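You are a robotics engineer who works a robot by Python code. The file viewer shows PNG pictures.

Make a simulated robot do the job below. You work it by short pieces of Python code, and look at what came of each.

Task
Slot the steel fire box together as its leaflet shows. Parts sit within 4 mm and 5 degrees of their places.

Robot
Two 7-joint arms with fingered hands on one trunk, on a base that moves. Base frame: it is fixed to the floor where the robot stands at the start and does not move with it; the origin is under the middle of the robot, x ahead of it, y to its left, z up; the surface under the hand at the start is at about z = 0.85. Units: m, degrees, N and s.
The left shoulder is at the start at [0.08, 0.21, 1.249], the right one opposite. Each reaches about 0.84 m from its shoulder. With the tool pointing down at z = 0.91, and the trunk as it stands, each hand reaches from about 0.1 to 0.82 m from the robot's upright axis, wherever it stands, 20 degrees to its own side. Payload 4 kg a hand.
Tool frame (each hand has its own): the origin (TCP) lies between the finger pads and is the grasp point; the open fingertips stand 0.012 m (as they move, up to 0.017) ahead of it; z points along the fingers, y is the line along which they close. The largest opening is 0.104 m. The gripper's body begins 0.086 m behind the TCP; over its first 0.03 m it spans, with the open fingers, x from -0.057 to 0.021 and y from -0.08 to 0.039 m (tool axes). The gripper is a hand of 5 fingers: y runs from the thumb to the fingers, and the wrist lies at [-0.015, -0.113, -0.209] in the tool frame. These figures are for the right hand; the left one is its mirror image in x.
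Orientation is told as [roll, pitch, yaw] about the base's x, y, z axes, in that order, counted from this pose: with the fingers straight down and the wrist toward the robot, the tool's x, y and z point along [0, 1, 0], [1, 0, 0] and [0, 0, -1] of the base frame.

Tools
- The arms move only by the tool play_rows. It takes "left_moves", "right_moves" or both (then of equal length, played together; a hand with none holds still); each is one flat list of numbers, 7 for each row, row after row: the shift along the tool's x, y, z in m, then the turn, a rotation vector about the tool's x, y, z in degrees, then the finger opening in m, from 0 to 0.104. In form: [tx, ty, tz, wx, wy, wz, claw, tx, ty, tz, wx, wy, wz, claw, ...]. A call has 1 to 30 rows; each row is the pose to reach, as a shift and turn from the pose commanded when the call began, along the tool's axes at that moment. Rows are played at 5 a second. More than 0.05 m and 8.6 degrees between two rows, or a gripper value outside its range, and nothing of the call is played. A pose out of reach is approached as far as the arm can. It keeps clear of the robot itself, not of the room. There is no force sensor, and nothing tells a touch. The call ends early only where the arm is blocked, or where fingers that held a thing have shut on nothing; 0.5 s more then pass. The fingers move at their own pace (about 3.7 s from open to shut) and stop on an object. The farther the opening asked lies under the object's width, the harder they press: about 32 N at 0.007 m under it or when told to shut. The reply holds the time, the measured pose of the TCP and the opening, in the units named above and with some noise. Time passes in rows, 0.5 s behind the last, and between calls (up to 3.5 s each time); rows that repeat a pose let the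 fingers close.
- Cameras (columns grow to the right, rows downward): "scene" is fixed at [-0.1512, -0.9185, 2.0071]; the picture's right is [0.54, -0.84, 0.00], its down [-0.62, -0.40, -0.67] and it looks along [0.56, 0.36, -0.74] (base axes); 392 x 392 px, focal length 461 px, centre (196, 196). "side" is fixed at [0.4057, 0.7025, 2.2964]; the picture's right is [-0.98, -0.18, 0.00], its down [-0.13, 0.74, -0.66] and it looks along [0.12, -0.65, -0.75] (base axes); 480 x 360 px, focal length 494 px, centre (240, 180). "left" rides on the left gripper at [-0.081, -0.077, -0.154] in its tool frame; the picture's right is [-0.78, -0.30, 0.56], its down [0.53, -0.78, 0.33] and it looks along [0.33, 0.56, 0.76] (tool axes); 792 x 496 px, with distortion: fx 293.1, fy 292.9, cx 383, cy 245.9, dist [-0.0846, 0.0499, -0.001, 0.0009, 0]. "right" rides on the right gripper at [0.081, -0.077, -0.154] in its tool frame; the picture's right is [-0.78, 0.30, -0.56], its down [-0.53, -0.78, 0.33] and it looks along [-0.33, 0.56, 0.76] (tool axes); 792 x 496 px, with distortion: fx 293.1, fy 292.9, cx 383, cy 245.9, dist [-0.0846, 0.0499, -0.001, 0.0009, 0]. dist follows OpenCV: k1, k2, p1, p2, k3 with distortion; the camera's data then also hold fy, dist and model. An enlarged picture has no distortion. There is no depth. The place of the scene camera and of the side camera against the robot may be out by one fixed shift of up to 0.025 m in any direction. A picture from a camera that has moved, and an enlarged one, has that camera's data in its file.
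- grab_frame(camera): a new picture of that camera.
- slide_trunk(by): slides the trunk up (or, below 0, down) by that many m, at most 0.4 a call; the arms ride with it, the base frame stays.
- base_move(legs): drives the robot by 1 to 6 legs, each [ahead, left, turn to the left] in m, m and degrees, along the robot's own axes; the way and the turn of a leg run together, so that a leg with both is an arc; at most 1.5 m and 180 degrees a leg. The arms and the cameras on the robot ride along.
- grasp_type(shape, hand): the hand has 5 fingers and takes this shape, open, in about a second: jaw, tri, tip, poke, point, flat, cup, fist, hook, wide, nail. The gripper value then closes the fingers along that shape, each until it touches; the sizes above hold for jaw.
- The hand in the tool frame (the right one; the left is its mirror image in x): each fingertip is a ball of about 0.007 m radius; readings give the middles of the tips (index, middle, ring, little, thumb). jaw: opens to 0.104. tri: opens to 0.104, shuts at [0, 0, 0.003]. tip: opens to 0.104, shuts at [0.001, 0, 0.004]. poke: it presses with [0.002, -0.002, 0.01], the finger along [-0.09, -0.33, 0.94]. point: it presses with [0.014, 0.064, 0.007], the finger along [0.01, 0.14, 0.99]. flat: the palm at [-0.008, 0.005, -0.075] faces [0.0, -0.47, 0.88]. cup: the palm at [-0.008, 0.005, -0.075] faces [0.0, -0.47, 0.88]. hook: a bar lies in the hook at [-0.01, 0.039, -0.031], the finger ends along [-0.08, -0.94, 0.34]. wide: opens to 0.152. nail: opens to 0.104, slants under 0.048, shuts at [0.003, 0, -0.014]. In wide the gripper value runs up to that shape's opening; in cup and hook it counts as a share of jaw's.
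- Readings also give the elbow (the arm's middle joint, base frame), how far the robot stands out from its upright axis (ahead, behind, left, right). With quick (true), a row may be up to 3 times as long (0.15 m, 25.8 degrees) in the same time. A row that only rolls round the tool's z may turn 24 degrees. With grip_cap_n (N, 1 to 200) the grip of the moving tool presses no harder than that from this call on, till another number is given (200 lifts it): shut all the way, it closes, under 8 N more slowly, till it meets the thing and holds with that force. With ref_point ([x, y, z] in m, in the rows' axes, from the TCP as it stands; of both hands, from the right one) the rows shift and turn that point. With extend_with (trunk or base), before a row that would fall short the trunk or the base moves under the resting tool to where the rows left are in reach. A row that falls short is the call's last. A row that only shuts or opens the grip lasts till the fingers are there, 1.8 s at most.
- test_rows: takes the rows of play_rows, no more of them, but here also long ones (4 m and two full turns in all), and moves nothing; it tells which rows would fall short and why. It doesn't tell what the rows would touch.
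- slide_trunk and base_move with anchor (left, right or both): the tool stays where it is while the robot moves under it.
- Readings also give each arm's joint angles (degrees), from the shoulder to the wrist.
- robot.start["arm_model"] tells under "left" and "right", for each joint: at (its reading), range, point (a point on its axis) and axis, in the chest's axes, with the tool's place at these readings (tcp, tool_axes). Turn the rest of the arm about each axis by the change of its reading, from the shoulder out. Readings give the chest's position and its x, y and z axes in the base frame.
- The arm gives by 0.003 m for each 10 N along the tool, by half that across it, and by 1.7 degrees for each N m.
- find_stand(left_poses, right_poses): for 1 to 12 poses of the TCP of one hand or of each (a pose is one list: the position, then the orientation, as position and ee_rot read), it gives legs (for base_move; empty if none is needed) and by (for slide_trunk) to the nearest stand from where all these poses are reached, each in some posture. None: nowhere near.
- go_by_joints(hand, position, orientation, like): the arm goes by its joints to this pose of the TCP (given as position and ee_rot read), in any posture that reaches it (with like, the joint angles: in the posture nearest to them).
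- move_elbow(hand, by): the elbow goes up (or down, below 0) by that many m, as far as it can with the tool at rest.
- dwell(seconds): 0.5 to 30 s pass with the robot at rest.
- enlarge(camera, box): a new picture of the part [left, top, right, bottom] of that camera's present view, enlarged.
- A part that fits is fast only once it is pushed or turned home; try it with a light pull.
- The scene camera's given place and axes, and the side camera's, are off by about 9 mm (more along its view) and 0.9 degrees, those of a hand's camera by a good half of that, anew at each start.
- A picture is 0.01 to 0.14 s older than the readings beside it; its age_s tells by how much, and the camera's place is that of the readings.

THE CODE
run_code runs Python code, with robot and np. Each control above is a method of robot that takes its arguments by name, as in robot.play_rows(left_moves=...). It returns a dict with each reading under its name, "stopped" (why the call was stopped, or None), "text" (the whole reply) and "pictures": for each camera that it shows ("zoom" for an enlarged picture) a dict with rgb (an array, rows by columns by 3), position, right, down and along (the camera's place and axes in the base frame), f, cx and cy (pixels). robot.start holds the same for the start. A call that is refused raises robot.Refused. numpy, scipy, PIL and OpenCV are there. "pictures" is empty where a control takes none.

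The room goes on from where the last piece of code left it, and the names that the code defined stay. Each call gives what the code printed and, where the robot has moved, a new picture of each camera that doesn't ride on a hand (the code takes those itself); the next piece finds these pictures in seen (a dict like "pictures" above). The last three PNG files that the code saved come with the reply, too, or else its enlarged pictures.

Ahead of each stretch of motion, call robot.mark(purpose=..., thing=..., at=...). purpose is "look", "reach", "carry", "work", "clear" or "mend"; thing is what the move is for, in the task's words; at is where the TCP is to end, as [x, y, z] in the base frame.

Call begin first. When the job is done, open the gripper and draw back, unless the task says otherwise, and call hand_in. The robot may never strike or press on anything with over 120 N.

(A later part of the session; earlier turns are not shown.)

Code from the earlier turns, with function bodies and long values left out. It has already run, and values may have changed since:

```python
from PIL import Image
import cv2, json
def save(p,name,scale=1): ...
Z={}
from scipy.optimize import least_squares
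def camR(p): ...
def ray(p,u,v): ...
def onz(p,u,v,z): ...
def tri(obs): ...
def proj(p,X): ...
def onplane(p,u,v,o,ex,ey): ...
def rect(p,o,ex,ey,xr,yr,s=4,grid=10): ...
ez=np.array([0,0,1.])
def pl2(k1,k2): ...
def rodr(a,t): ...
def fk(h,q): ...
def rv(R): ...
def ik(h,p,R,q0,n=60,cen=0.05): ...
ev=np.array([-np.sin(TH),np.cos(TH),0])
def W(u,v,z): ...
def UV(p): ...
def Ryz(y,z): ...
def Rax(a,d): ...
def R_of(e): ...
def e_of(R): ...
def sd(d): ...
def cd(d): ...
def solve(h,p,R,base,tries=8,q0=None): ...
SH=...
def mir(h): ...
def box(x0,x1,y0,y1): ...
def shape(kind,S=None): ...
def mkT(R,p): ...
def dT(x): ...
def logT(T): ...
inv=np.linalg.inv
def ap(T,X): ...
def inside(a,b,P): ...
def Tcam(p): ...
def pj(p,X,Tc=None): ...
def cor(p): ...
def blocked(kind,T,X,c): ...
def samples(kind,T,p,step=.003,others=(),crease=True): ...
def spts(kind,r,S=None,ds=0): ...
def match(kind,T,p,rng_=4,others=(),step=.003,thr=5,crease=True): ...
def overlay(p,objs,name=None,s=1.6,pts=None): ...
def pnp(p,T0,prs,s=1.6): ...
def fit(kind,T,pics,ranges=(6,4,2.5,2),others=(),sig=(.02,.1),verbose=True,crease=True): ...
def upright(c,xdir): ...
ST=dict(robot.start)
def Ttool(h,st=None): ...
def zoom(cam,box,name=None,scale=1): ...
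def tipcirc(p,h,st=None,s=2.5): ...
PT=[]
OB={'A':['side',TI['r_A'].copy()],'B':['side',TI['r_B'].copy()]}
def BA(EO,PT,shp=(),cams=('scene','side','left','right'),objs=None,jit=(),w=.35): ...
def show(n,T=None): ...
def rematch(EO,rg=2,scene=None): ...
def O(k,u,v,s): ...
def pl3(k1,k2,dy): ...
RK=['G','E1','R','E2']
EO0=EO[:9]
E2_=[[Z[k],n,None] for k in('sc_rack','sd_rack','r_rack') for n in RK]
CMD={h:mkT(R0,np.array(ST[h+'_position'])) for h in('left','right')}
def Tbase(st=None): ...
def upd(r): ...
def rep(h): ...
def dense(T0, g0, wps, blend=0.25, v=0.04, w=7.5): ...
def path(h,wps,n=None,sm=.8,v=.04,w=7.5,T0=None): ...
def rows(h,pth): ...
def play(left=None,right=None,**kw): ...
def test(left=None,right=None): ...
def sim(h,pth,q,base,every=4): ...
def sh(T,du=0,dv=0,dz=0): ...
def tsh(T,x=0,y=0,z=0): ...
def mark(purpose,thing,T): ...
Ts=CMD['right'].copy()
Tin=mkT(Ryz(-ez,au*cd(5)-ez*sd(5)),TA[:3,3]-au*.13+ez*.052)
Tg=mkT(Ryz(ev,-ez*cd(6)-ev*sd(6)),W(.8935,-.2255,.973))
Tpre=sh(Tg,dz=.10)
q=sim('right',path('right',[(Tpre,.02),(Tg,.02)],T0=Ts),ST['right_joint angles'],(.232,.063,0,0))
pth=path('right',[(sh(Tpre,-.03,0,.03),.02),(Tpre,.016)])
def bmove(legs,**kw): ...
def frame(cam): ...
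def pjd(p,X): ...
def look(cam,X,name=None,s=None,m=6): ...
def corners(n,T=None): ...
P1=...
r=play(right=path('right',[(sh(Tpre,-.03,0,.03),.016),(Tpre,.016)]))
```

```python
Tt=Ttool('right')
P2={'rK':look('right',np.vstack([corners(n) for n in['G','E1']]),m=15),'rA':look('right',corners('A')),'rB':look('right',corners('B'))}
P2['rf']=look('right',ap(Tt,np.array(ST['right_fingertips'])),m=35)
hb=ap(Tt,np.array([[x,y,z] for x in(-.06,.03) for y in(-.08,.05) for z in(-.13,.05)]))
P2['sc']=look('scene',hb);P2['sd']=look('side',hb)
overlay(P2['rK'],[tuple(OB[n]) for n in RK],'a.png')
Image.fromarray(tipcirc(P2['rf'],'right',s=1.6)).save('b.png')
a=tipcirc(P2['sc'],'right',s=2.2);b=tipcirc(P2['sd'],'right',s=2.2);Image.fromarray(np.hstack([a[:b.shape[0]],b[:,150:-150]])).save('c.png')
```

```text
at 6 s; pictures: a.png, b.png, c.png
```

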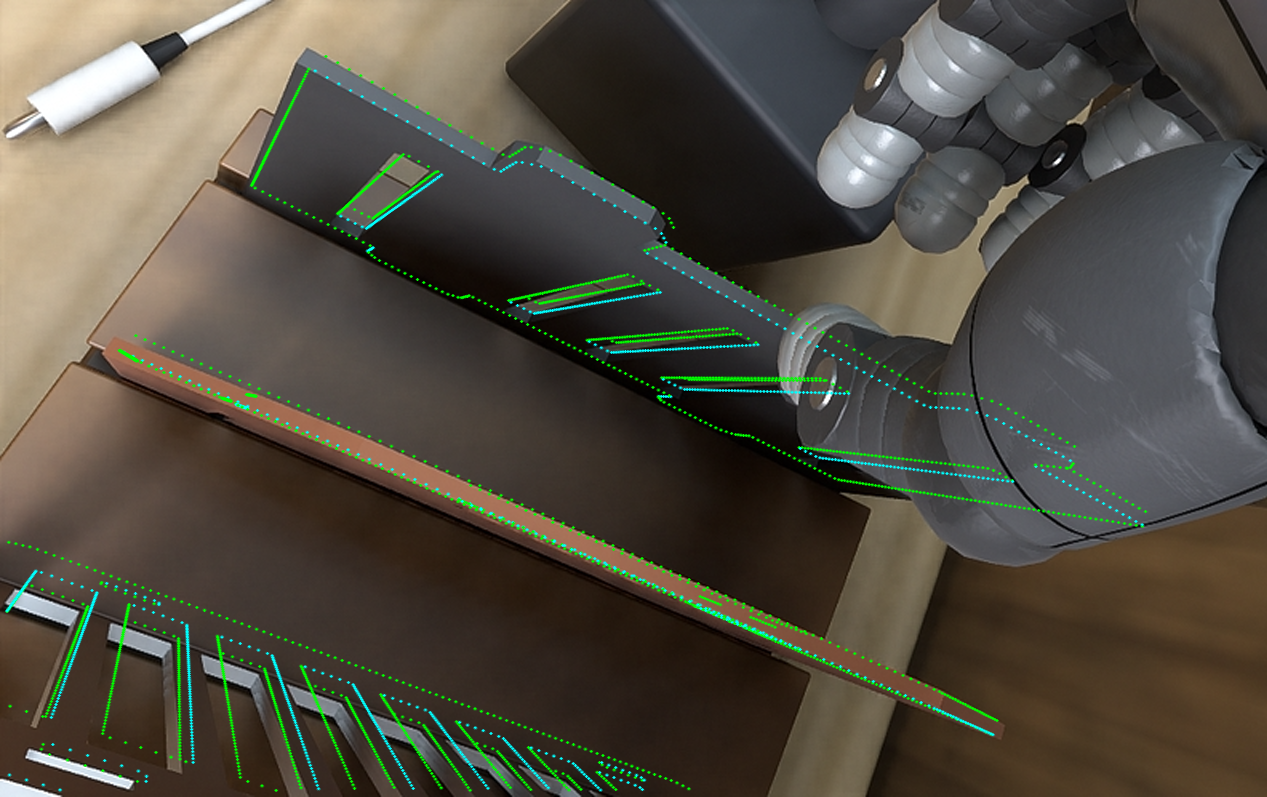

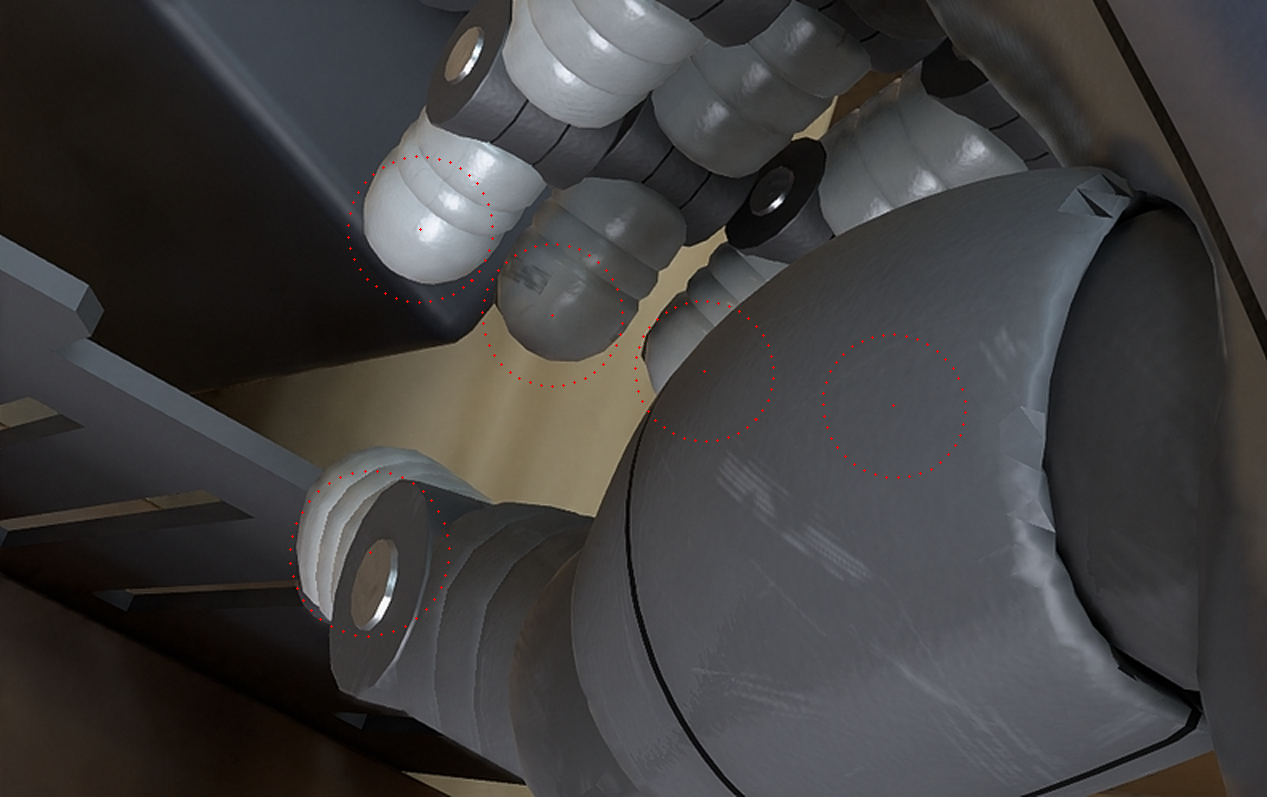

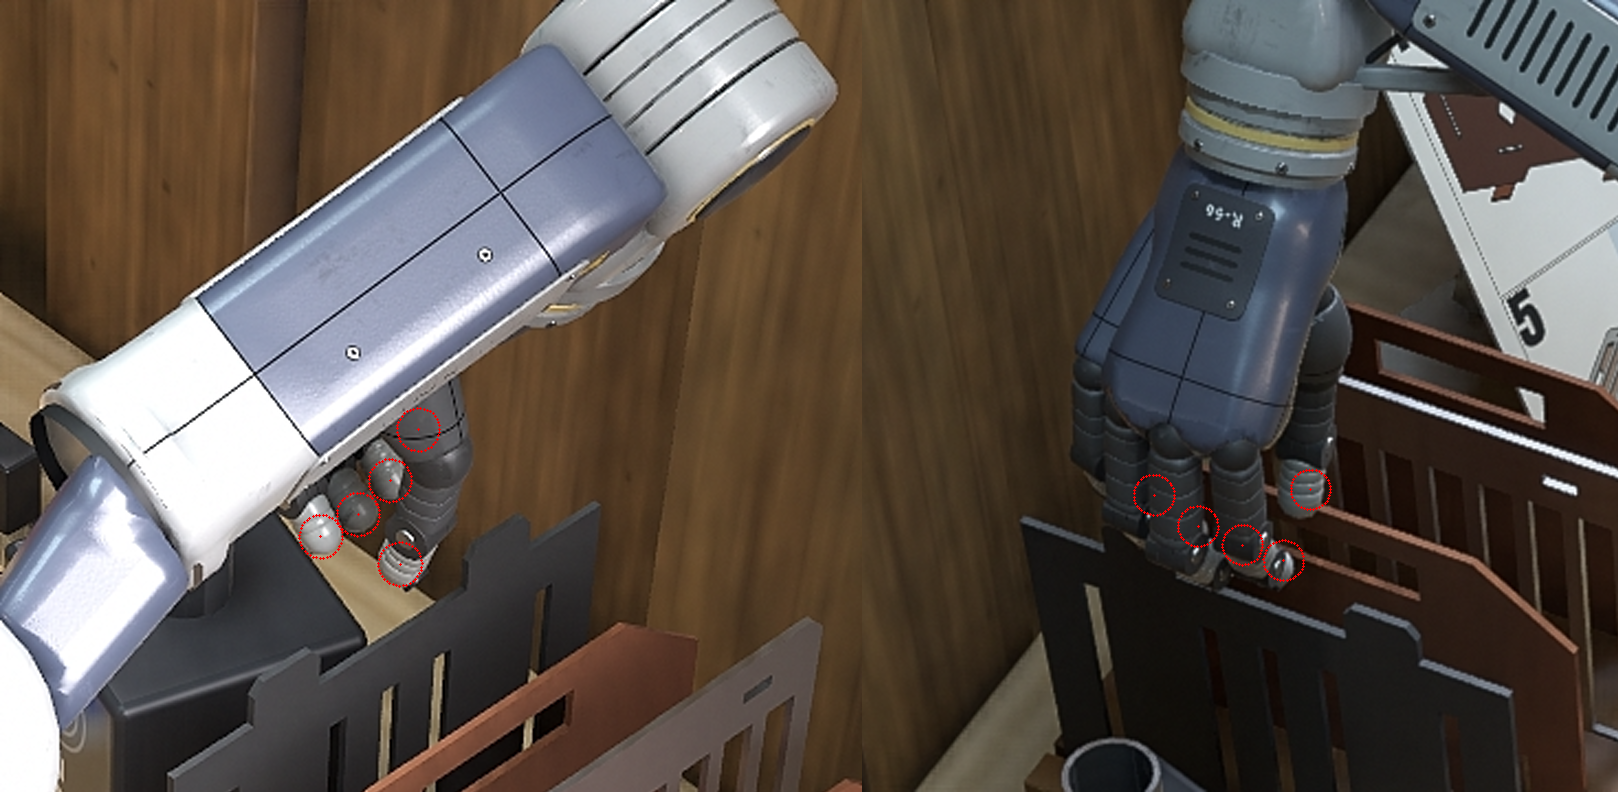

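```python
import inspect
def fitcam(p,names,ranges=(10,7,5,3,2),sig=(.006,.01),occl=None):
    # shifts one picture's camera so that several known parts match; returns the matches
    q=dict(p);q['jit']=np.eye(4)
    for rg in ranges:
        M=[(n,match(OB[n][0],OB[n][1],q,rg,[tuple(OB[k]) for k in (occl or names) if k!=n])) for n in names];M=[(n,m,ap(OB[n][1],spts(OB[n][0],m['r']))) for n,m in M if m and len(m['r'])]
        T0=Tcam(p)
        f=lambda x:np.concatenate([((pj(q,X,T0@dT(x))-m['uv'])*m['n']).sum(1) for n,m,X in M]+[x[:3]/sig[0],x[3:]/sig[1]])
        r=least_squares(f,logT(q['jit']),loss='cauchy',f_scale=max(.5,rg/4),x_scale=.001);q['jit']=dT(r.x)
    print(names,[(len(m['r']),m['tot']) for n,m,X in M],np.median(np.abs(r.fun)).round(2),(r.x[:3]*1000).round(1),np.degrees(r.x[3:]).round(2))
    return q,[[p,n,m] for n,m,X in M]
for k in Z:
    if Z[k]['cam'] in('left','right'): Z[k]['grp']=Z[k]['cam'][0]+'0'
EO1=[];ims=[]
for p,ns in((P1['rB'],['B']),(P1['lA'],['A']),(P2['rA'],['A']),(P2['rB'],['B']),(P1['sA'],['A'])):
    q,e=fitcam(p,ns,ranges=(14,10,7,5,3,2) if p['cam']!='scene' else (3,2));EO1+=e
    if p['cam']!='scene': ims.append(overlay(q,[tuple(OB[n]) for n in ns],s=1))
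Image.fromarray(np.vstack([np.hstack(ims[:2]),np.hstack(ims[2:])])).save('a.png')
T=pnp(P2['rK'],OB['G'][1],[((-100.5,73,1.5),(296,64)),((-100.5,73,-1.5),(306,48)),((-65,73,1.5),(493,169)),((-35,73,1.5),(641,249)),((-100.5,-73,1.5),(248,185)),((29,50,1.5),(848,392)),((-21,50,1.5),(656,291)),((-71,50,1.5),(433,170))])
T=fit('grate',T,[P2['rK']],ranges=(5,3,2));show('G',T);show('G')
_=overlay(P2['rK'],[('grate',T)],'b.png');TGr=T
```

```text
['B'] [(430, 470)] 0.09 [-2.  -1.1  0.3] [0.09 0.09 0.09]
['A'] [(339, 401)] 0.12 [-1.3  1.6  0.8] [ 0.12 -0.05  0.02]
['A'] [(458, 482)] 0.11 [-0.1  1.2  2.2] [0.06 0.11 0.07]
['B'] [(302, 319)] 0.09 [0.4 1.6 1.8] [0.12 0.09 0.04]
['A'] [(530, 617)] 0.06 [0.5 1.6 1. ] [ 0.06 -0.02  0.  ]
grate n [(509, 801)] med 0.54
  G uvz [ 903.4 -227.6  956.6] X [1.     0.0014 0.0038] Y [-0.0038  0.011   0.9999]
  G uvz [ 904.4 -226.1  951.3] X [ 0.9999  0.0012 -0.0117] Y [0.0117 0.0059 0.9999]
at 6 s; pictures: a.png, b.png
```

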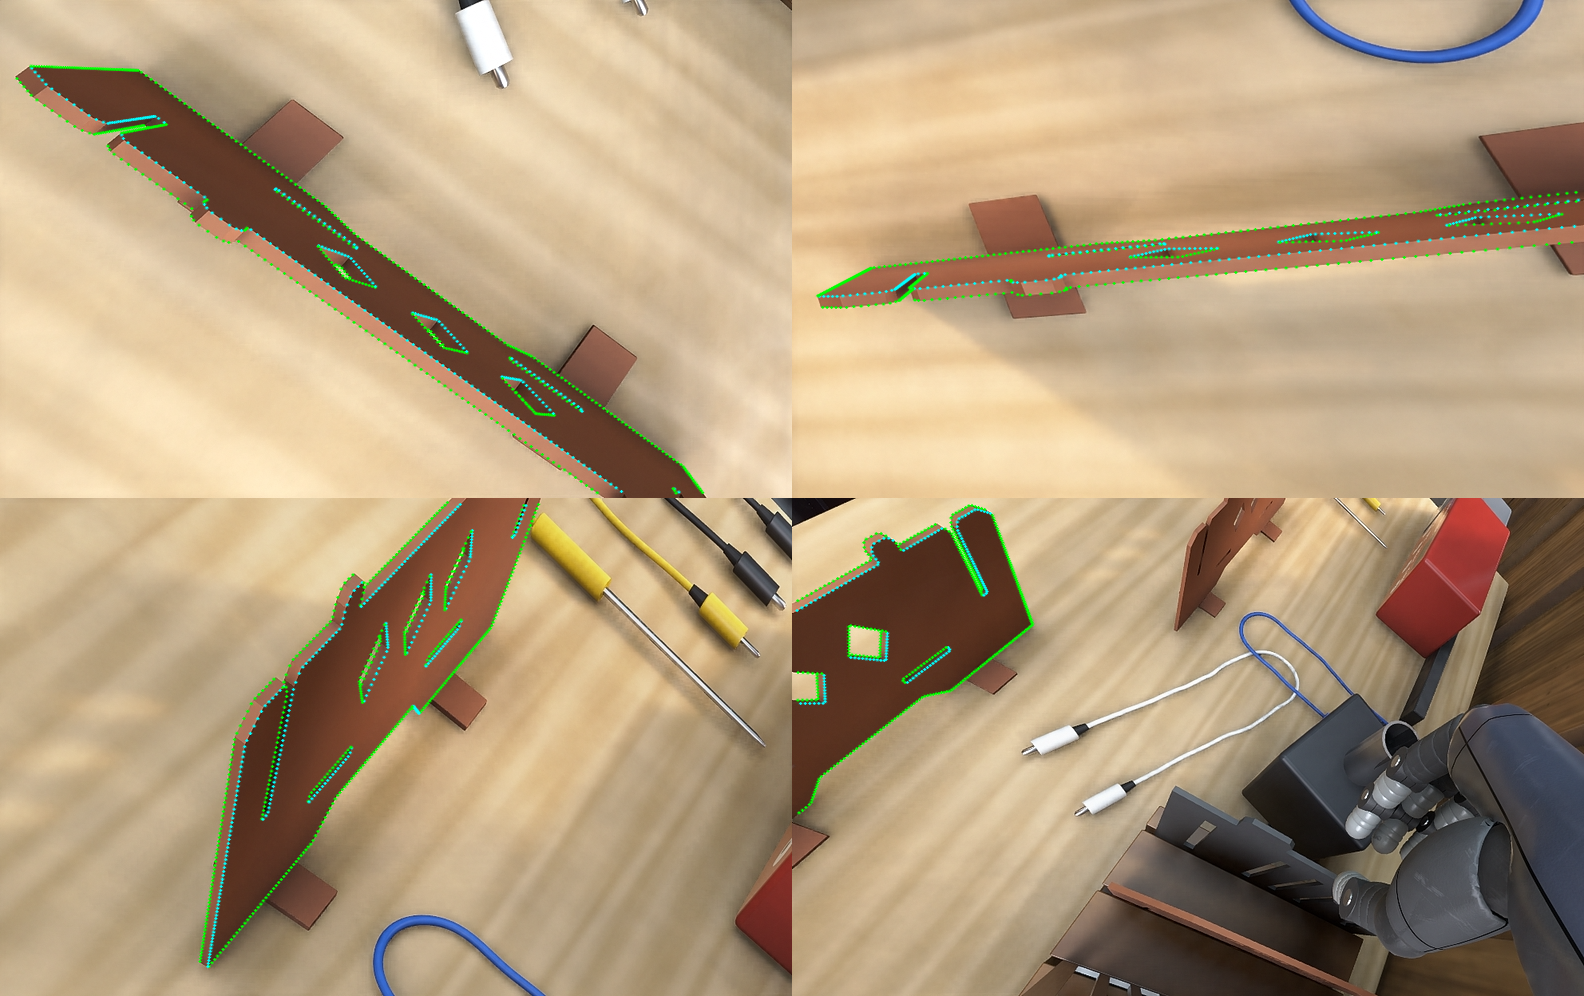

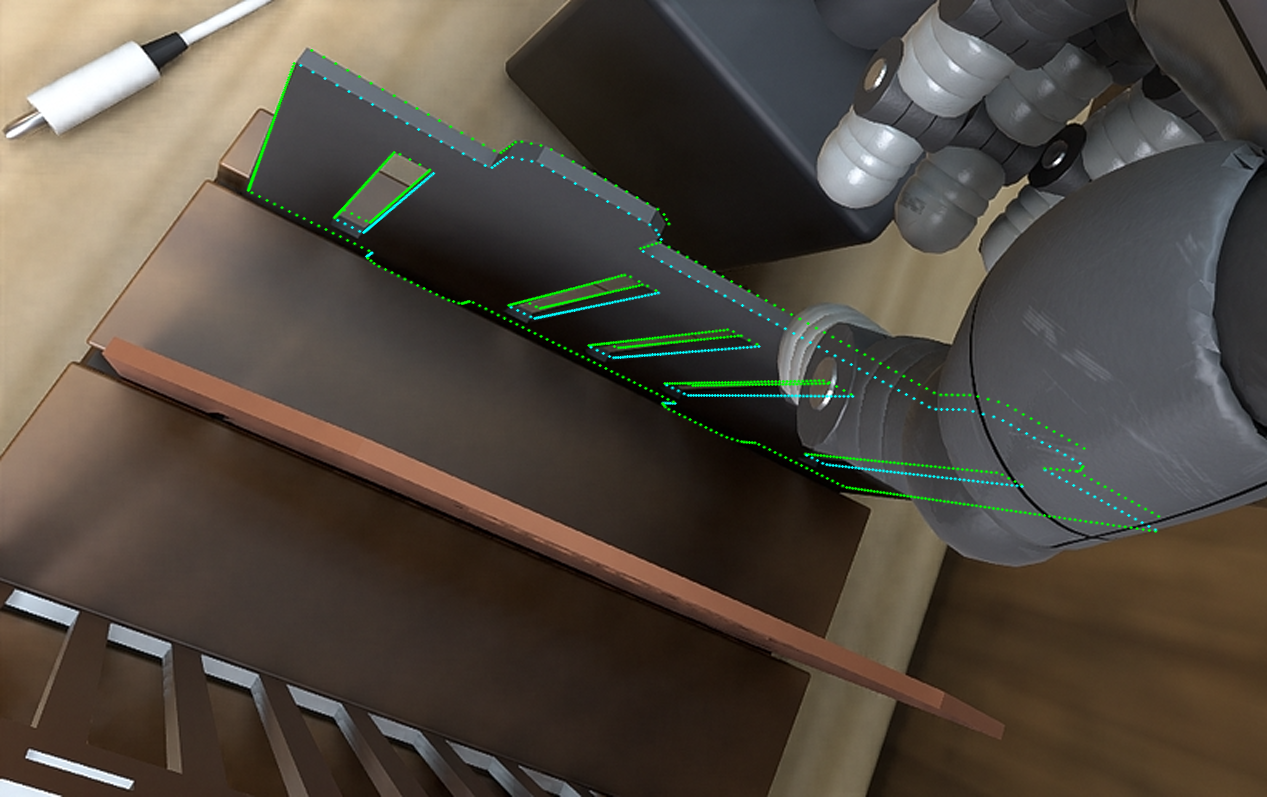

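```python
PT=[p for p in PT if p[3]>.3]
tp=np.array(ST['right_fingertips'])
for i,(u,v) in {0:(430,218),1:(562,296),2:(712,358)}.items(): PT.append((P2['rf'],ap(Tt,tp[i]),np.array([u,v])/1.6,.3))
for i,(u,v) in {0:(320,537),1:(358,512)}.items(): PT.append((P2['sc'],ap(Tt,tp[i]),np.array([u,v])/2.2,.6))
def polymask(p,polys,s=1.6):
    m=np.zeros(p['rgb'].shape[:2],np.uint8)
    for q in polys: cv2.fillPoly(m,[(np.array(q)/s).astype(np.int32)],1)
    p['mask']=m>0
polymask(P2['rK'],[[(775,300),(800,0),(1267,0),(1267,796),(900,796),(790,440)],[(240,182),(860,485),(860,560),(200,250)]])
EG=[[P2['rK'],'G',match('grate',TGr,P2['rK'],3)]]+[e for e in E2_ if e[1]=='G' and e[0]['cam']!='right']
rematch(EO0);EA=EO0+EO1+EG
grps=sorted({e[0]['grp'] for e in EA if 'grp' in e[0]})
BA(EA,PT,shp=['gL','gt','gtw','gcw','gch','gs','gsw','gW'],jit=grps)
TGr=fit('grate',OB['G'][1],[P2['rK']],ranges=(5,3,2));show('G',TGr);EG[0][2]=match('grate',TGr,P2['rK'],2);rematch(EG[1:],2,RK)
BA(EA,PT,shp=['gL','gt','gtw','gcw','gch','gs','gsw','gW'],jit=grps)
Ti=inv(Tt)
def tx(p,u,v,x,s=1.6):
    o,d=ray(cor(p),u/s,v/s);o=ap(inv(p['tool']),o);d=inv(p['tool'])[:3,:3]@d;return ((o+d*(x-o[0])/d[0])*1000).round(1)
X,e=tri([(cor(P2['rf']),373/1.6,585/1.6),(cor(P2['sc']),405/2.2,537/2.2),(cor(P2['sd']),(1327-862+150)/2.2,442/2.2)]);print('thumb IP dot',ap(Ti,X)*1000,e)
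X,e=tri([(cor(P2['rf']),463/1.6,55/1.6),(cor(P2['sd']),(1284-862+150)/2.2,557/2.2)]);print('index DIP dot',ap(Ti,X)*1000,e)
for n,(u,v) in dict(thumbMCPout=(472,462),thumbout2=(466,400),thumbout3=(458,510),IPout=(437,548)).items():
    o,d=ray(cor(P2['sc']),u/2.2,v/2.2);o=ap(Ti,o);d=Ti[:3,:3]@d;print(n,(o+d*(.008-o[0])/d[0])*1000)
print([tx(P2['rK'],u,v,.002) for u,v in[(930,530),(1010,567),(1100,540),(1200,515),(1260,495)]])
```

```text
cost 61.2 n 8309 zt 0.8528 {'gL': np.float64(101.03), 'gt': np.float64(17.6), 'gtw': np.float64(15.05), 'gcw': np.float64(3.78), 'gch': np.float64(5.3), 'gs': np.float64(50.08), 'gsw': np.float64(4.0), 'gW': np.float64(72.7)}
  scene [12.2  0.6  1.1] [-0.59  0.59  0.11]
  side [-10.9  -5.3   9.4] [-0.03  0.18  0.07]
  left [-0.6  2.2 -2.6] [ 0.37 -0.03 -0.22]
  right [ 5.6 -0.9  8.3] [-0.15  0.3   0.33]
  jit l0 [-0.2 -0.1 -0.2] [ 0.01 -0.   -0.04]
  jit l2.6 [-0.3  0.1  0.1] [ 0.03 -0.07  0.03]
  jit r0 [ 0.2  0.5 -0.3] [-0.05 -0.02 -0.02]
  jit r2.6 [-0.1 -0.2 -0. ] [0.01 0.   0.06]
  jit r6.5 [-0.1  0.3  0.5] [-0.08  0.02 -0.02]
  G uvz [ 903.3 -229.7  951.9] X [ 1.     -0.0058  0.0003] Y [-0.0001  0.0277  0.9996]
  B uvz [ 626.7 -251.   852.9] X [ 0.0072 -1.     -0.    ] Y [-0. -0.  1.]
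  A uvz [699.7  84.6 852.8] X [ 0.0497 -0.9988  0.0001] Y [-0.0001  0.0001  1.    ]
grate n [(428, 478)] med 0.08
  G uvz [ 902.7 -229.5  952.6] X [ 1.     -0.0053 -0.0002] Y [0.0003 0.0278 0.9996]
cost 50.0 n 8359 zt 0.8529 {'gL': np.float64(101.04), 'gt': np.float64(17.51), 'gtw': np.float64(15.04), 'gcw': np.float64(3.87), 'gch': np.float64(5.11), 'gs': np.float64(50.08), 'gsw': np.float64(4.0), 'gW': np.float64(72.52)}
  scene [13.   1.2  2. ] [-0.57  0.55  0.12]
  side [-11.7  -5.2   9.8] [-0.03  0.21  0.06]
  left [-0.7  2.2 -2.6] [ 0.37 -0.03 -0.22]
  right [ 5.6 -0.9  8.3] [-0.15  0.3   0.33]
  jit l0 [-0.2 -0.1 -0.2] [ 0.01 -0.   -0.04]
  jit l2.6 [-0.3  0.1  0.1] [ 0.03 -0.07  0.03]
  jit r0 [ 0.2  0.5 -0.3] [-0.05 -0.01 -0.02]
  jit r2.6 [-0.1 -0.2  0. ] [0.01 0.   0.06]
  jit r6.5 [-0.   0.3  0.5] [-0.08  0.02 -0.02]
  G uvz [ 903.3 -229.9  952. ] X [ 1.     -0.0061  0.0001] Y [0.0001 0.0296 0.9996]
  B uvz [ 626.7 -251.   852.9] X [ 0.0072 -1.     -0.    ] Y [-0. -0.  1.]
  A uvz [699.7  84.6 852.9] X [ 0.0497 -0.9988  0.    ] Y [-0.0001  0.      1.    ]
thumb IP dot [  8.3656 -26.3488 -17.9149] [np.float64(0.9), np.float64(0.3), np.float64(1.2)]
index DIP dot [ 15.9924  21.9129 -13.746 ] [np.float64(0.3), np.float64(0.3)]
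thumbMCPout [  8.     -55.5439 -61.1113]
thumbout2 [  8.     -53.1445 -83.1149]
thumbout3 [  8.     -49.3777 -39.6751]
IPout [  8.     -39.9861 -20.0133]
[array([  2. , -42.6, -40.8]), array([  2. , -46.2, -56.3]), array([  2. , -43.6, -68.6]), array([  2. , -41.5, -80.4]), array([  2. , -39.9, -86.6])]
at 6 s; pictures: none, as the robot has not moved
```

```python
SH.update(gL=101.,gt=17.5,gtw=15.,gcw=3.85,gch=5.1,gs=50.,gsw=4.,gW=72.5)
def adj(h,T):
    M=Ttool(h);return mkT(CMD[h][:3,:3]@M[:3,:3].T@T[:3,:3],T[:3,3]+CMD[h][:3,3]-M[:3,3])
print('E1 top edge',[UV(onz(cor(P2['rK']),u/1.6,v/1.6,1.0265)) for u,v in[(365,447),(942,695)]])
Tg=mkT(Ryz(ev,-ez*cd(7)-ev*sd(7)),W(.8923,-.2285,.9695))
mark('reach','fire grate',Tg)
r=play(right=path('right',[(adj('right',sh(Tg,0,.002,.075)),.016),(adj('right',Tg),.016)],v=.022))
save(frame('right'),'a.png',1.5)
_=look('scene',np.vstack([corners(n) for n in RK]),'b.png')
_=look('right',ap(Ttool('right'),np.array([[.05,-.07,-.06],[0,.03,.02],[-.03,-.05,-.08],[0,0.03,-.08]])),'c.png')
```

```text
E1 top edge [array([ 0.8433, -0.2769,  1.0265]), array([ 0.963 , -0.2769,  1.0265])]
right t 8.3 uvz [ 892.8 -228.2  968.5] err mm [-2.7  0.7  0.9] deg(uvz) [ 0.1  -0.2   0.02] gap 0.0162 q [50.6, 74.0, -54.9, 34.4, 82.4, -97.9, -94.3]
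at 8 s; pictures: scene, side, a.png, b.png, c.png
```

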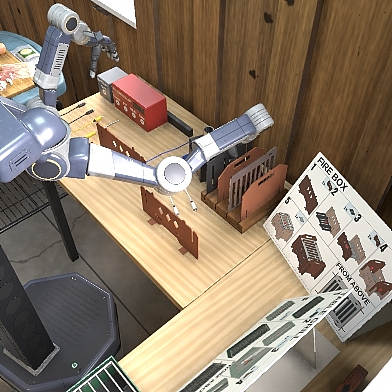

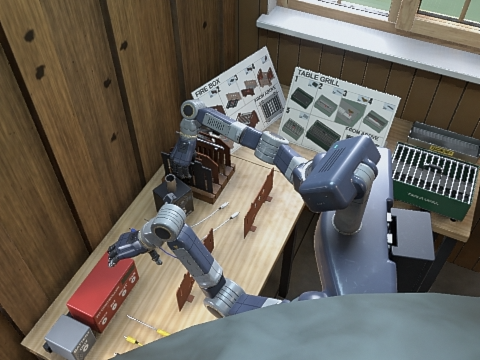

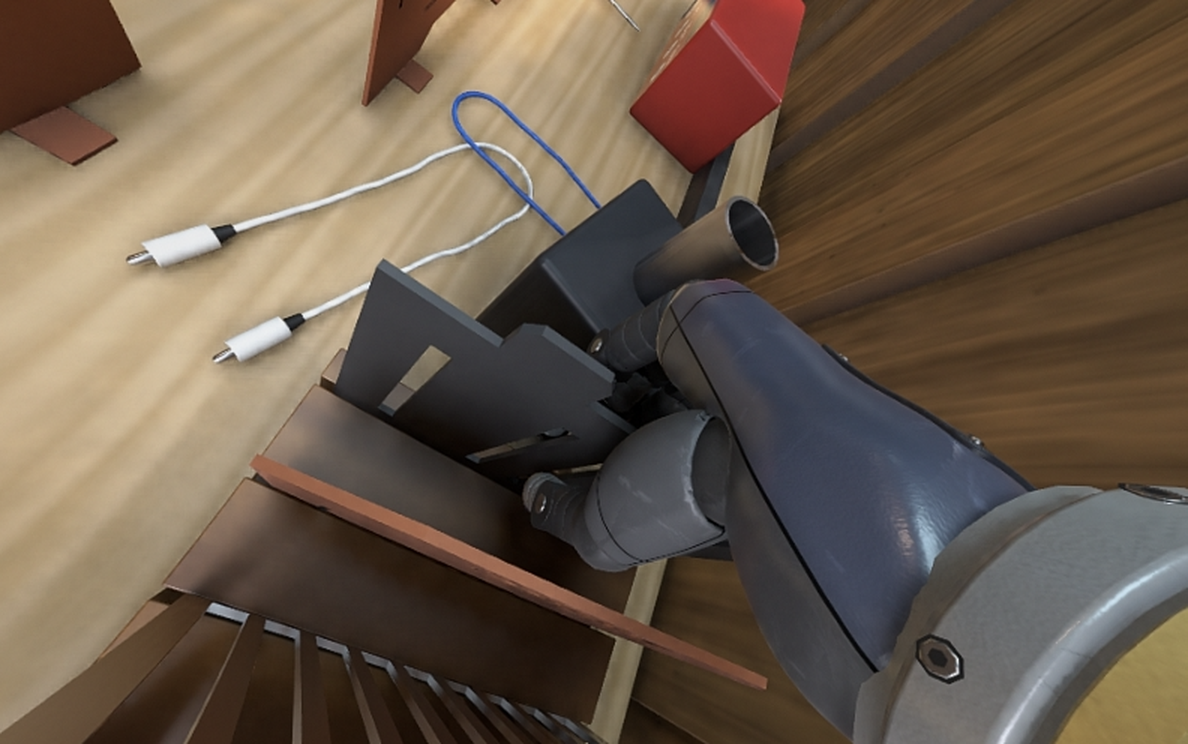

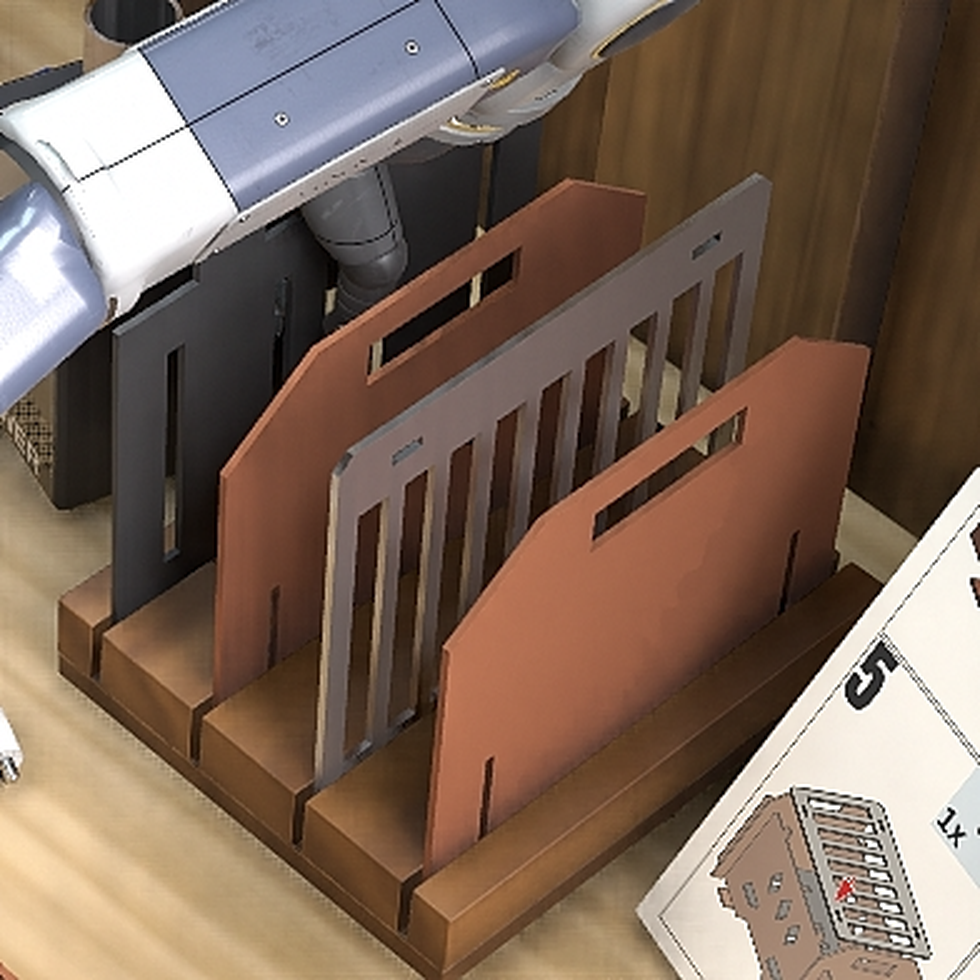

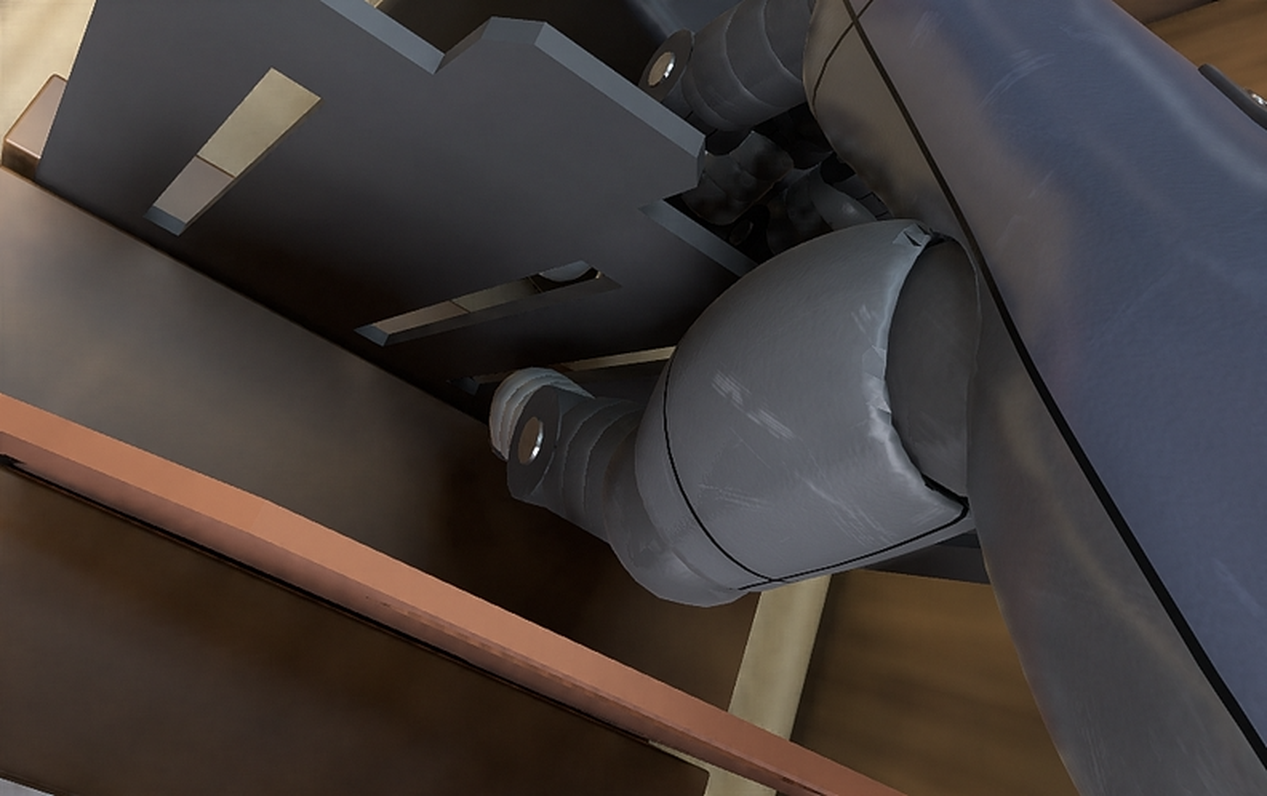

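```python
def handmask(p,h,gap=None):
    # capsules of the hand, drawn into the picture's mask
    T=Ttool(h);sx=1 if h=='right' else -1;tp=np.array(ST[h+'_fingertips'])*[sx,1,1];th=tp[4]
    caps=[((0,-.033,-.095),(0,-.03+th[1]*.3,-.056),.0185),((0,-.03+th[1]*.3,-.056),(0,th[1]*.8-.013,-.018),.0125),((0,th[1]*.8-.013,-.018),th,.011)]
    for x in(.008,-.015,-.04): caps.append(((x,.022,-.078),(x*.6-.006,-.045,-.125),.021))
    if p['cam']!=h: caps+=[((-.015,-.06,-.14),(-.015,-.113,-.209),.052),((.081,-.08,-.16),(.04,-.09,-.18),.025)]
    m=np.zeros(p['rgb'].shape[:2],np.uint8);Ti=inv(Tcam(p))@T;S=np.random.default_rng(1).normal(size=(150,3));S/=np.linalg.norm(S,axis=1)[:,None]
    for a,b,r_ in caps:
        Y=ap(Ti,np.vstack([np.array(a)+r_*S,np.array(b)+r_*S]));Y=Y[Y[:,2]>.01]
        if len(Y)<3: continue
        uv=np.c_[p['cx']+p['f']*Y[:,0]/Y[:,2],p['cy']+p['f']*Y[:,1]/Y[:,2]];cv2.fillConvexPoly(m,cv2.convexHull(np.clip(uv,-2e4,2e4).astype(np.int32)),1)
    p['mask']=(m>0)|p.get('mask',False);return p
p=handmask(look('right',corners('G')),'right');T=fit('grate',OB['G'][1],[p],ranges=(8,5,3,2));show('G',T);P3={'rG':p}
Tg2=mkT(Ryz(ev,-ez*cd(2)-ev*sd(2)),W(.8923,UV(ap(T,[0,.017,0]))[1],.9685))
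Tc_=adj('right',Tg2)
r=play(right=path('right',[(Tc_,.008)],n=2,sm=0)+[(Tc_,0.)]);print(ST['right_fingertips'])
p=handmask(look('right',corners('G')),'right');T=fit('grate',T,[p],ranges=(12,8,5,3,2));show('G',T);HG=inv(Ttool('right'))@T;print(HG)
_=overlay(p,[('grate',T)],'a.png')
```

```text
grate n [(358, 415)] med 0.15
  G uvz [ 903.5 -229.3  952. ] X [ 1.     -0.0043  0.0015] Y [-0.0014  0.0252  0.9997]
right t 9.8 uvz [ 891.8 -228.5  969.3] err mm [-3.2  1.   1.7] deg(uvz) [0.3  0.   0.21] gap 0.0061 q [50.1, 74.2, -52.6, 29.7, 84.7, -99.2, -97.9]
[[0.0049, 0.0078, 0.0029], [-0.0097, 0.0074, 0.0017], [-0.0269, 0.0083, -0.0005], [-0.0435, 0.0085, -0.0113], [0.001, -0.004, 0.0001]]
grate n [(309, 444)] med 0.42
  G uvz [ 902.1 -227.4  949.4] X [ 1.     -0.0077  0.0049] Y [-0.0047  0.0262  0.9996]
[[-0.9999  0.0081  0.0113 -0.0103]
 [-0.0114 -0.0052 -0.9999  0.0017]
 [-0.008  -1.      0.0053  0.0198]
 [ 0.      0.      0.      1.    ]]
at 10 s; pictures: scene, side, a.png
```

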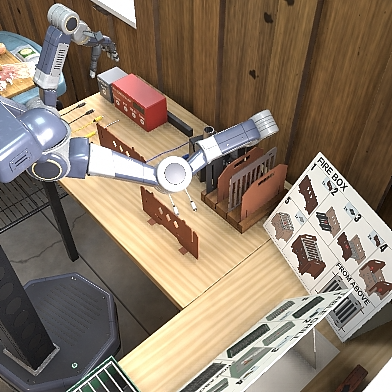

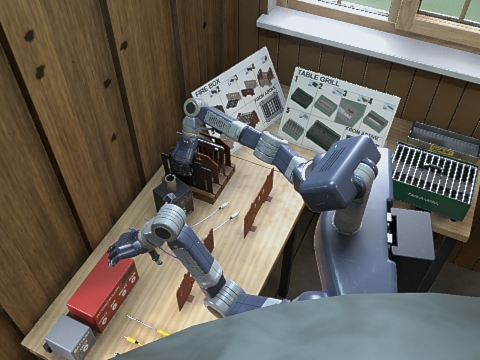

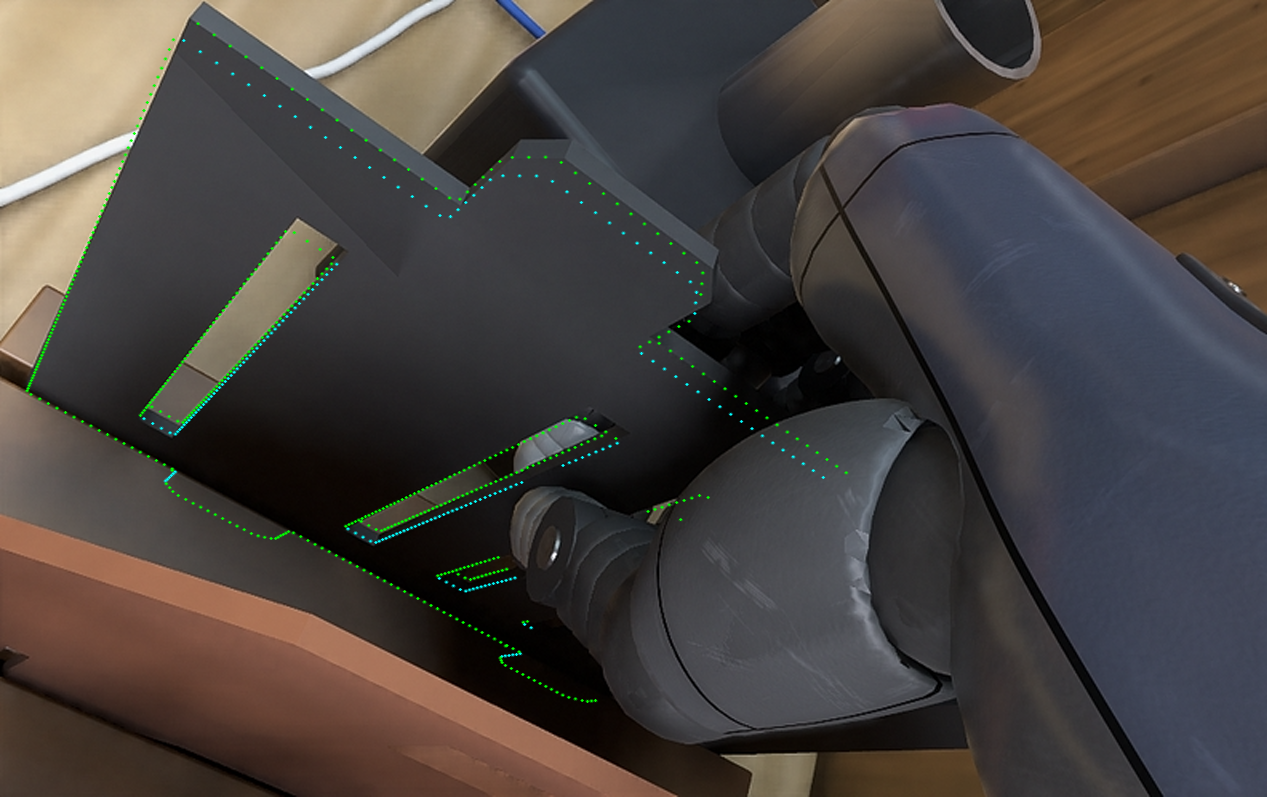

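```python
def score(kind,T,pics,others=()):
    n=0;tot=0
    for p in pics:
        m=match(kind,T,p,1.5,others)
        if m: n+=np.exp(-(m['off']/.5)**2).sum();tot+=m['tot']
    return n/max(tot,1)
def mfit(kind,T,pics,others=(),n=12,sp=.002,sr=1.,ranges=(10,6,4,2.5,2),sig=(.02,.1),good=.8):
    best=(-1,T);g=np.random.default_rng(2)
    for i in range(n):
        B=T if i<n/2 else best[1];T0=B if i==0 else B@dT(np.r_[g.normal(size=3)*sp,np.radians(g.normal(size=3)*sr)])
        try: T1=fit(kind,T0,pics,ranges,others,sig,False)
        except Exception as e: continue
        s=score(kind,T1,pics,others)
        if s>best[0]: best=(s,T1)
        if s>good: break
    print(kind,'score',round(best[0],2),'tries',i+1);return best[1]
Tl=sh(CMD['right'],dz=.06);Tl2=sh(CMD['right'],-.09,0.01,.16)
mark('carry','fire grate',Tin)
r=play(right=path('right',[(Tl,0.,.45),(Tl2,0.,.9)]));print(ST['right_fingertips'])
T=Ttool('right')@HG
p=handmask(look('right',corners('G',T)),'right');T=mfit('grate',T,[p]);show('G',T);HG=inv(Ttool('right'))@T;print(HG);OB['G'][1]=T
_=overlay(p,[('grate',T)],'a.png')
p=look('side',corners('G'));_=overlay(p,[('grate',T)],'b.png',2.5)
```

```text
right t 12.3 uvz [ 802.4 -217.7 1129. ] err mm [-2.6  1.7  1.4] deg(uvz) [0.1  0.   0.01] gap 0.0042 q [69.2, 85.5, -60.4, 63.9, 108.3, -106.9, -71.9]
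[[0.006, 0.0087, 0.0038], [-0.0106, 0.0059, 0.0022], [-0.0266, 0.0067, 0.0001], [-0.0421, 0.006, -0.0131], [0.0021, -0.0029, 0.0002]]
grate score 0.82 tries 10
  G uvz [ 811.1 -219.4 1108.6] X [ 0.9845 -0.1676 -0.0518] Y [0.0852 0.1986 0.9764]
[[-0.9847 -0.0818  0.1539 -0.0088]
 [-0.1657  0.1645 -0.9724 -0.001 ]
 [ 0.0542 -0.983  -0.1755  0.0204]
 [ 0.      0.      0.      1.    ]]
at 12 s; pictures: scene, side, a.png, b.png
```

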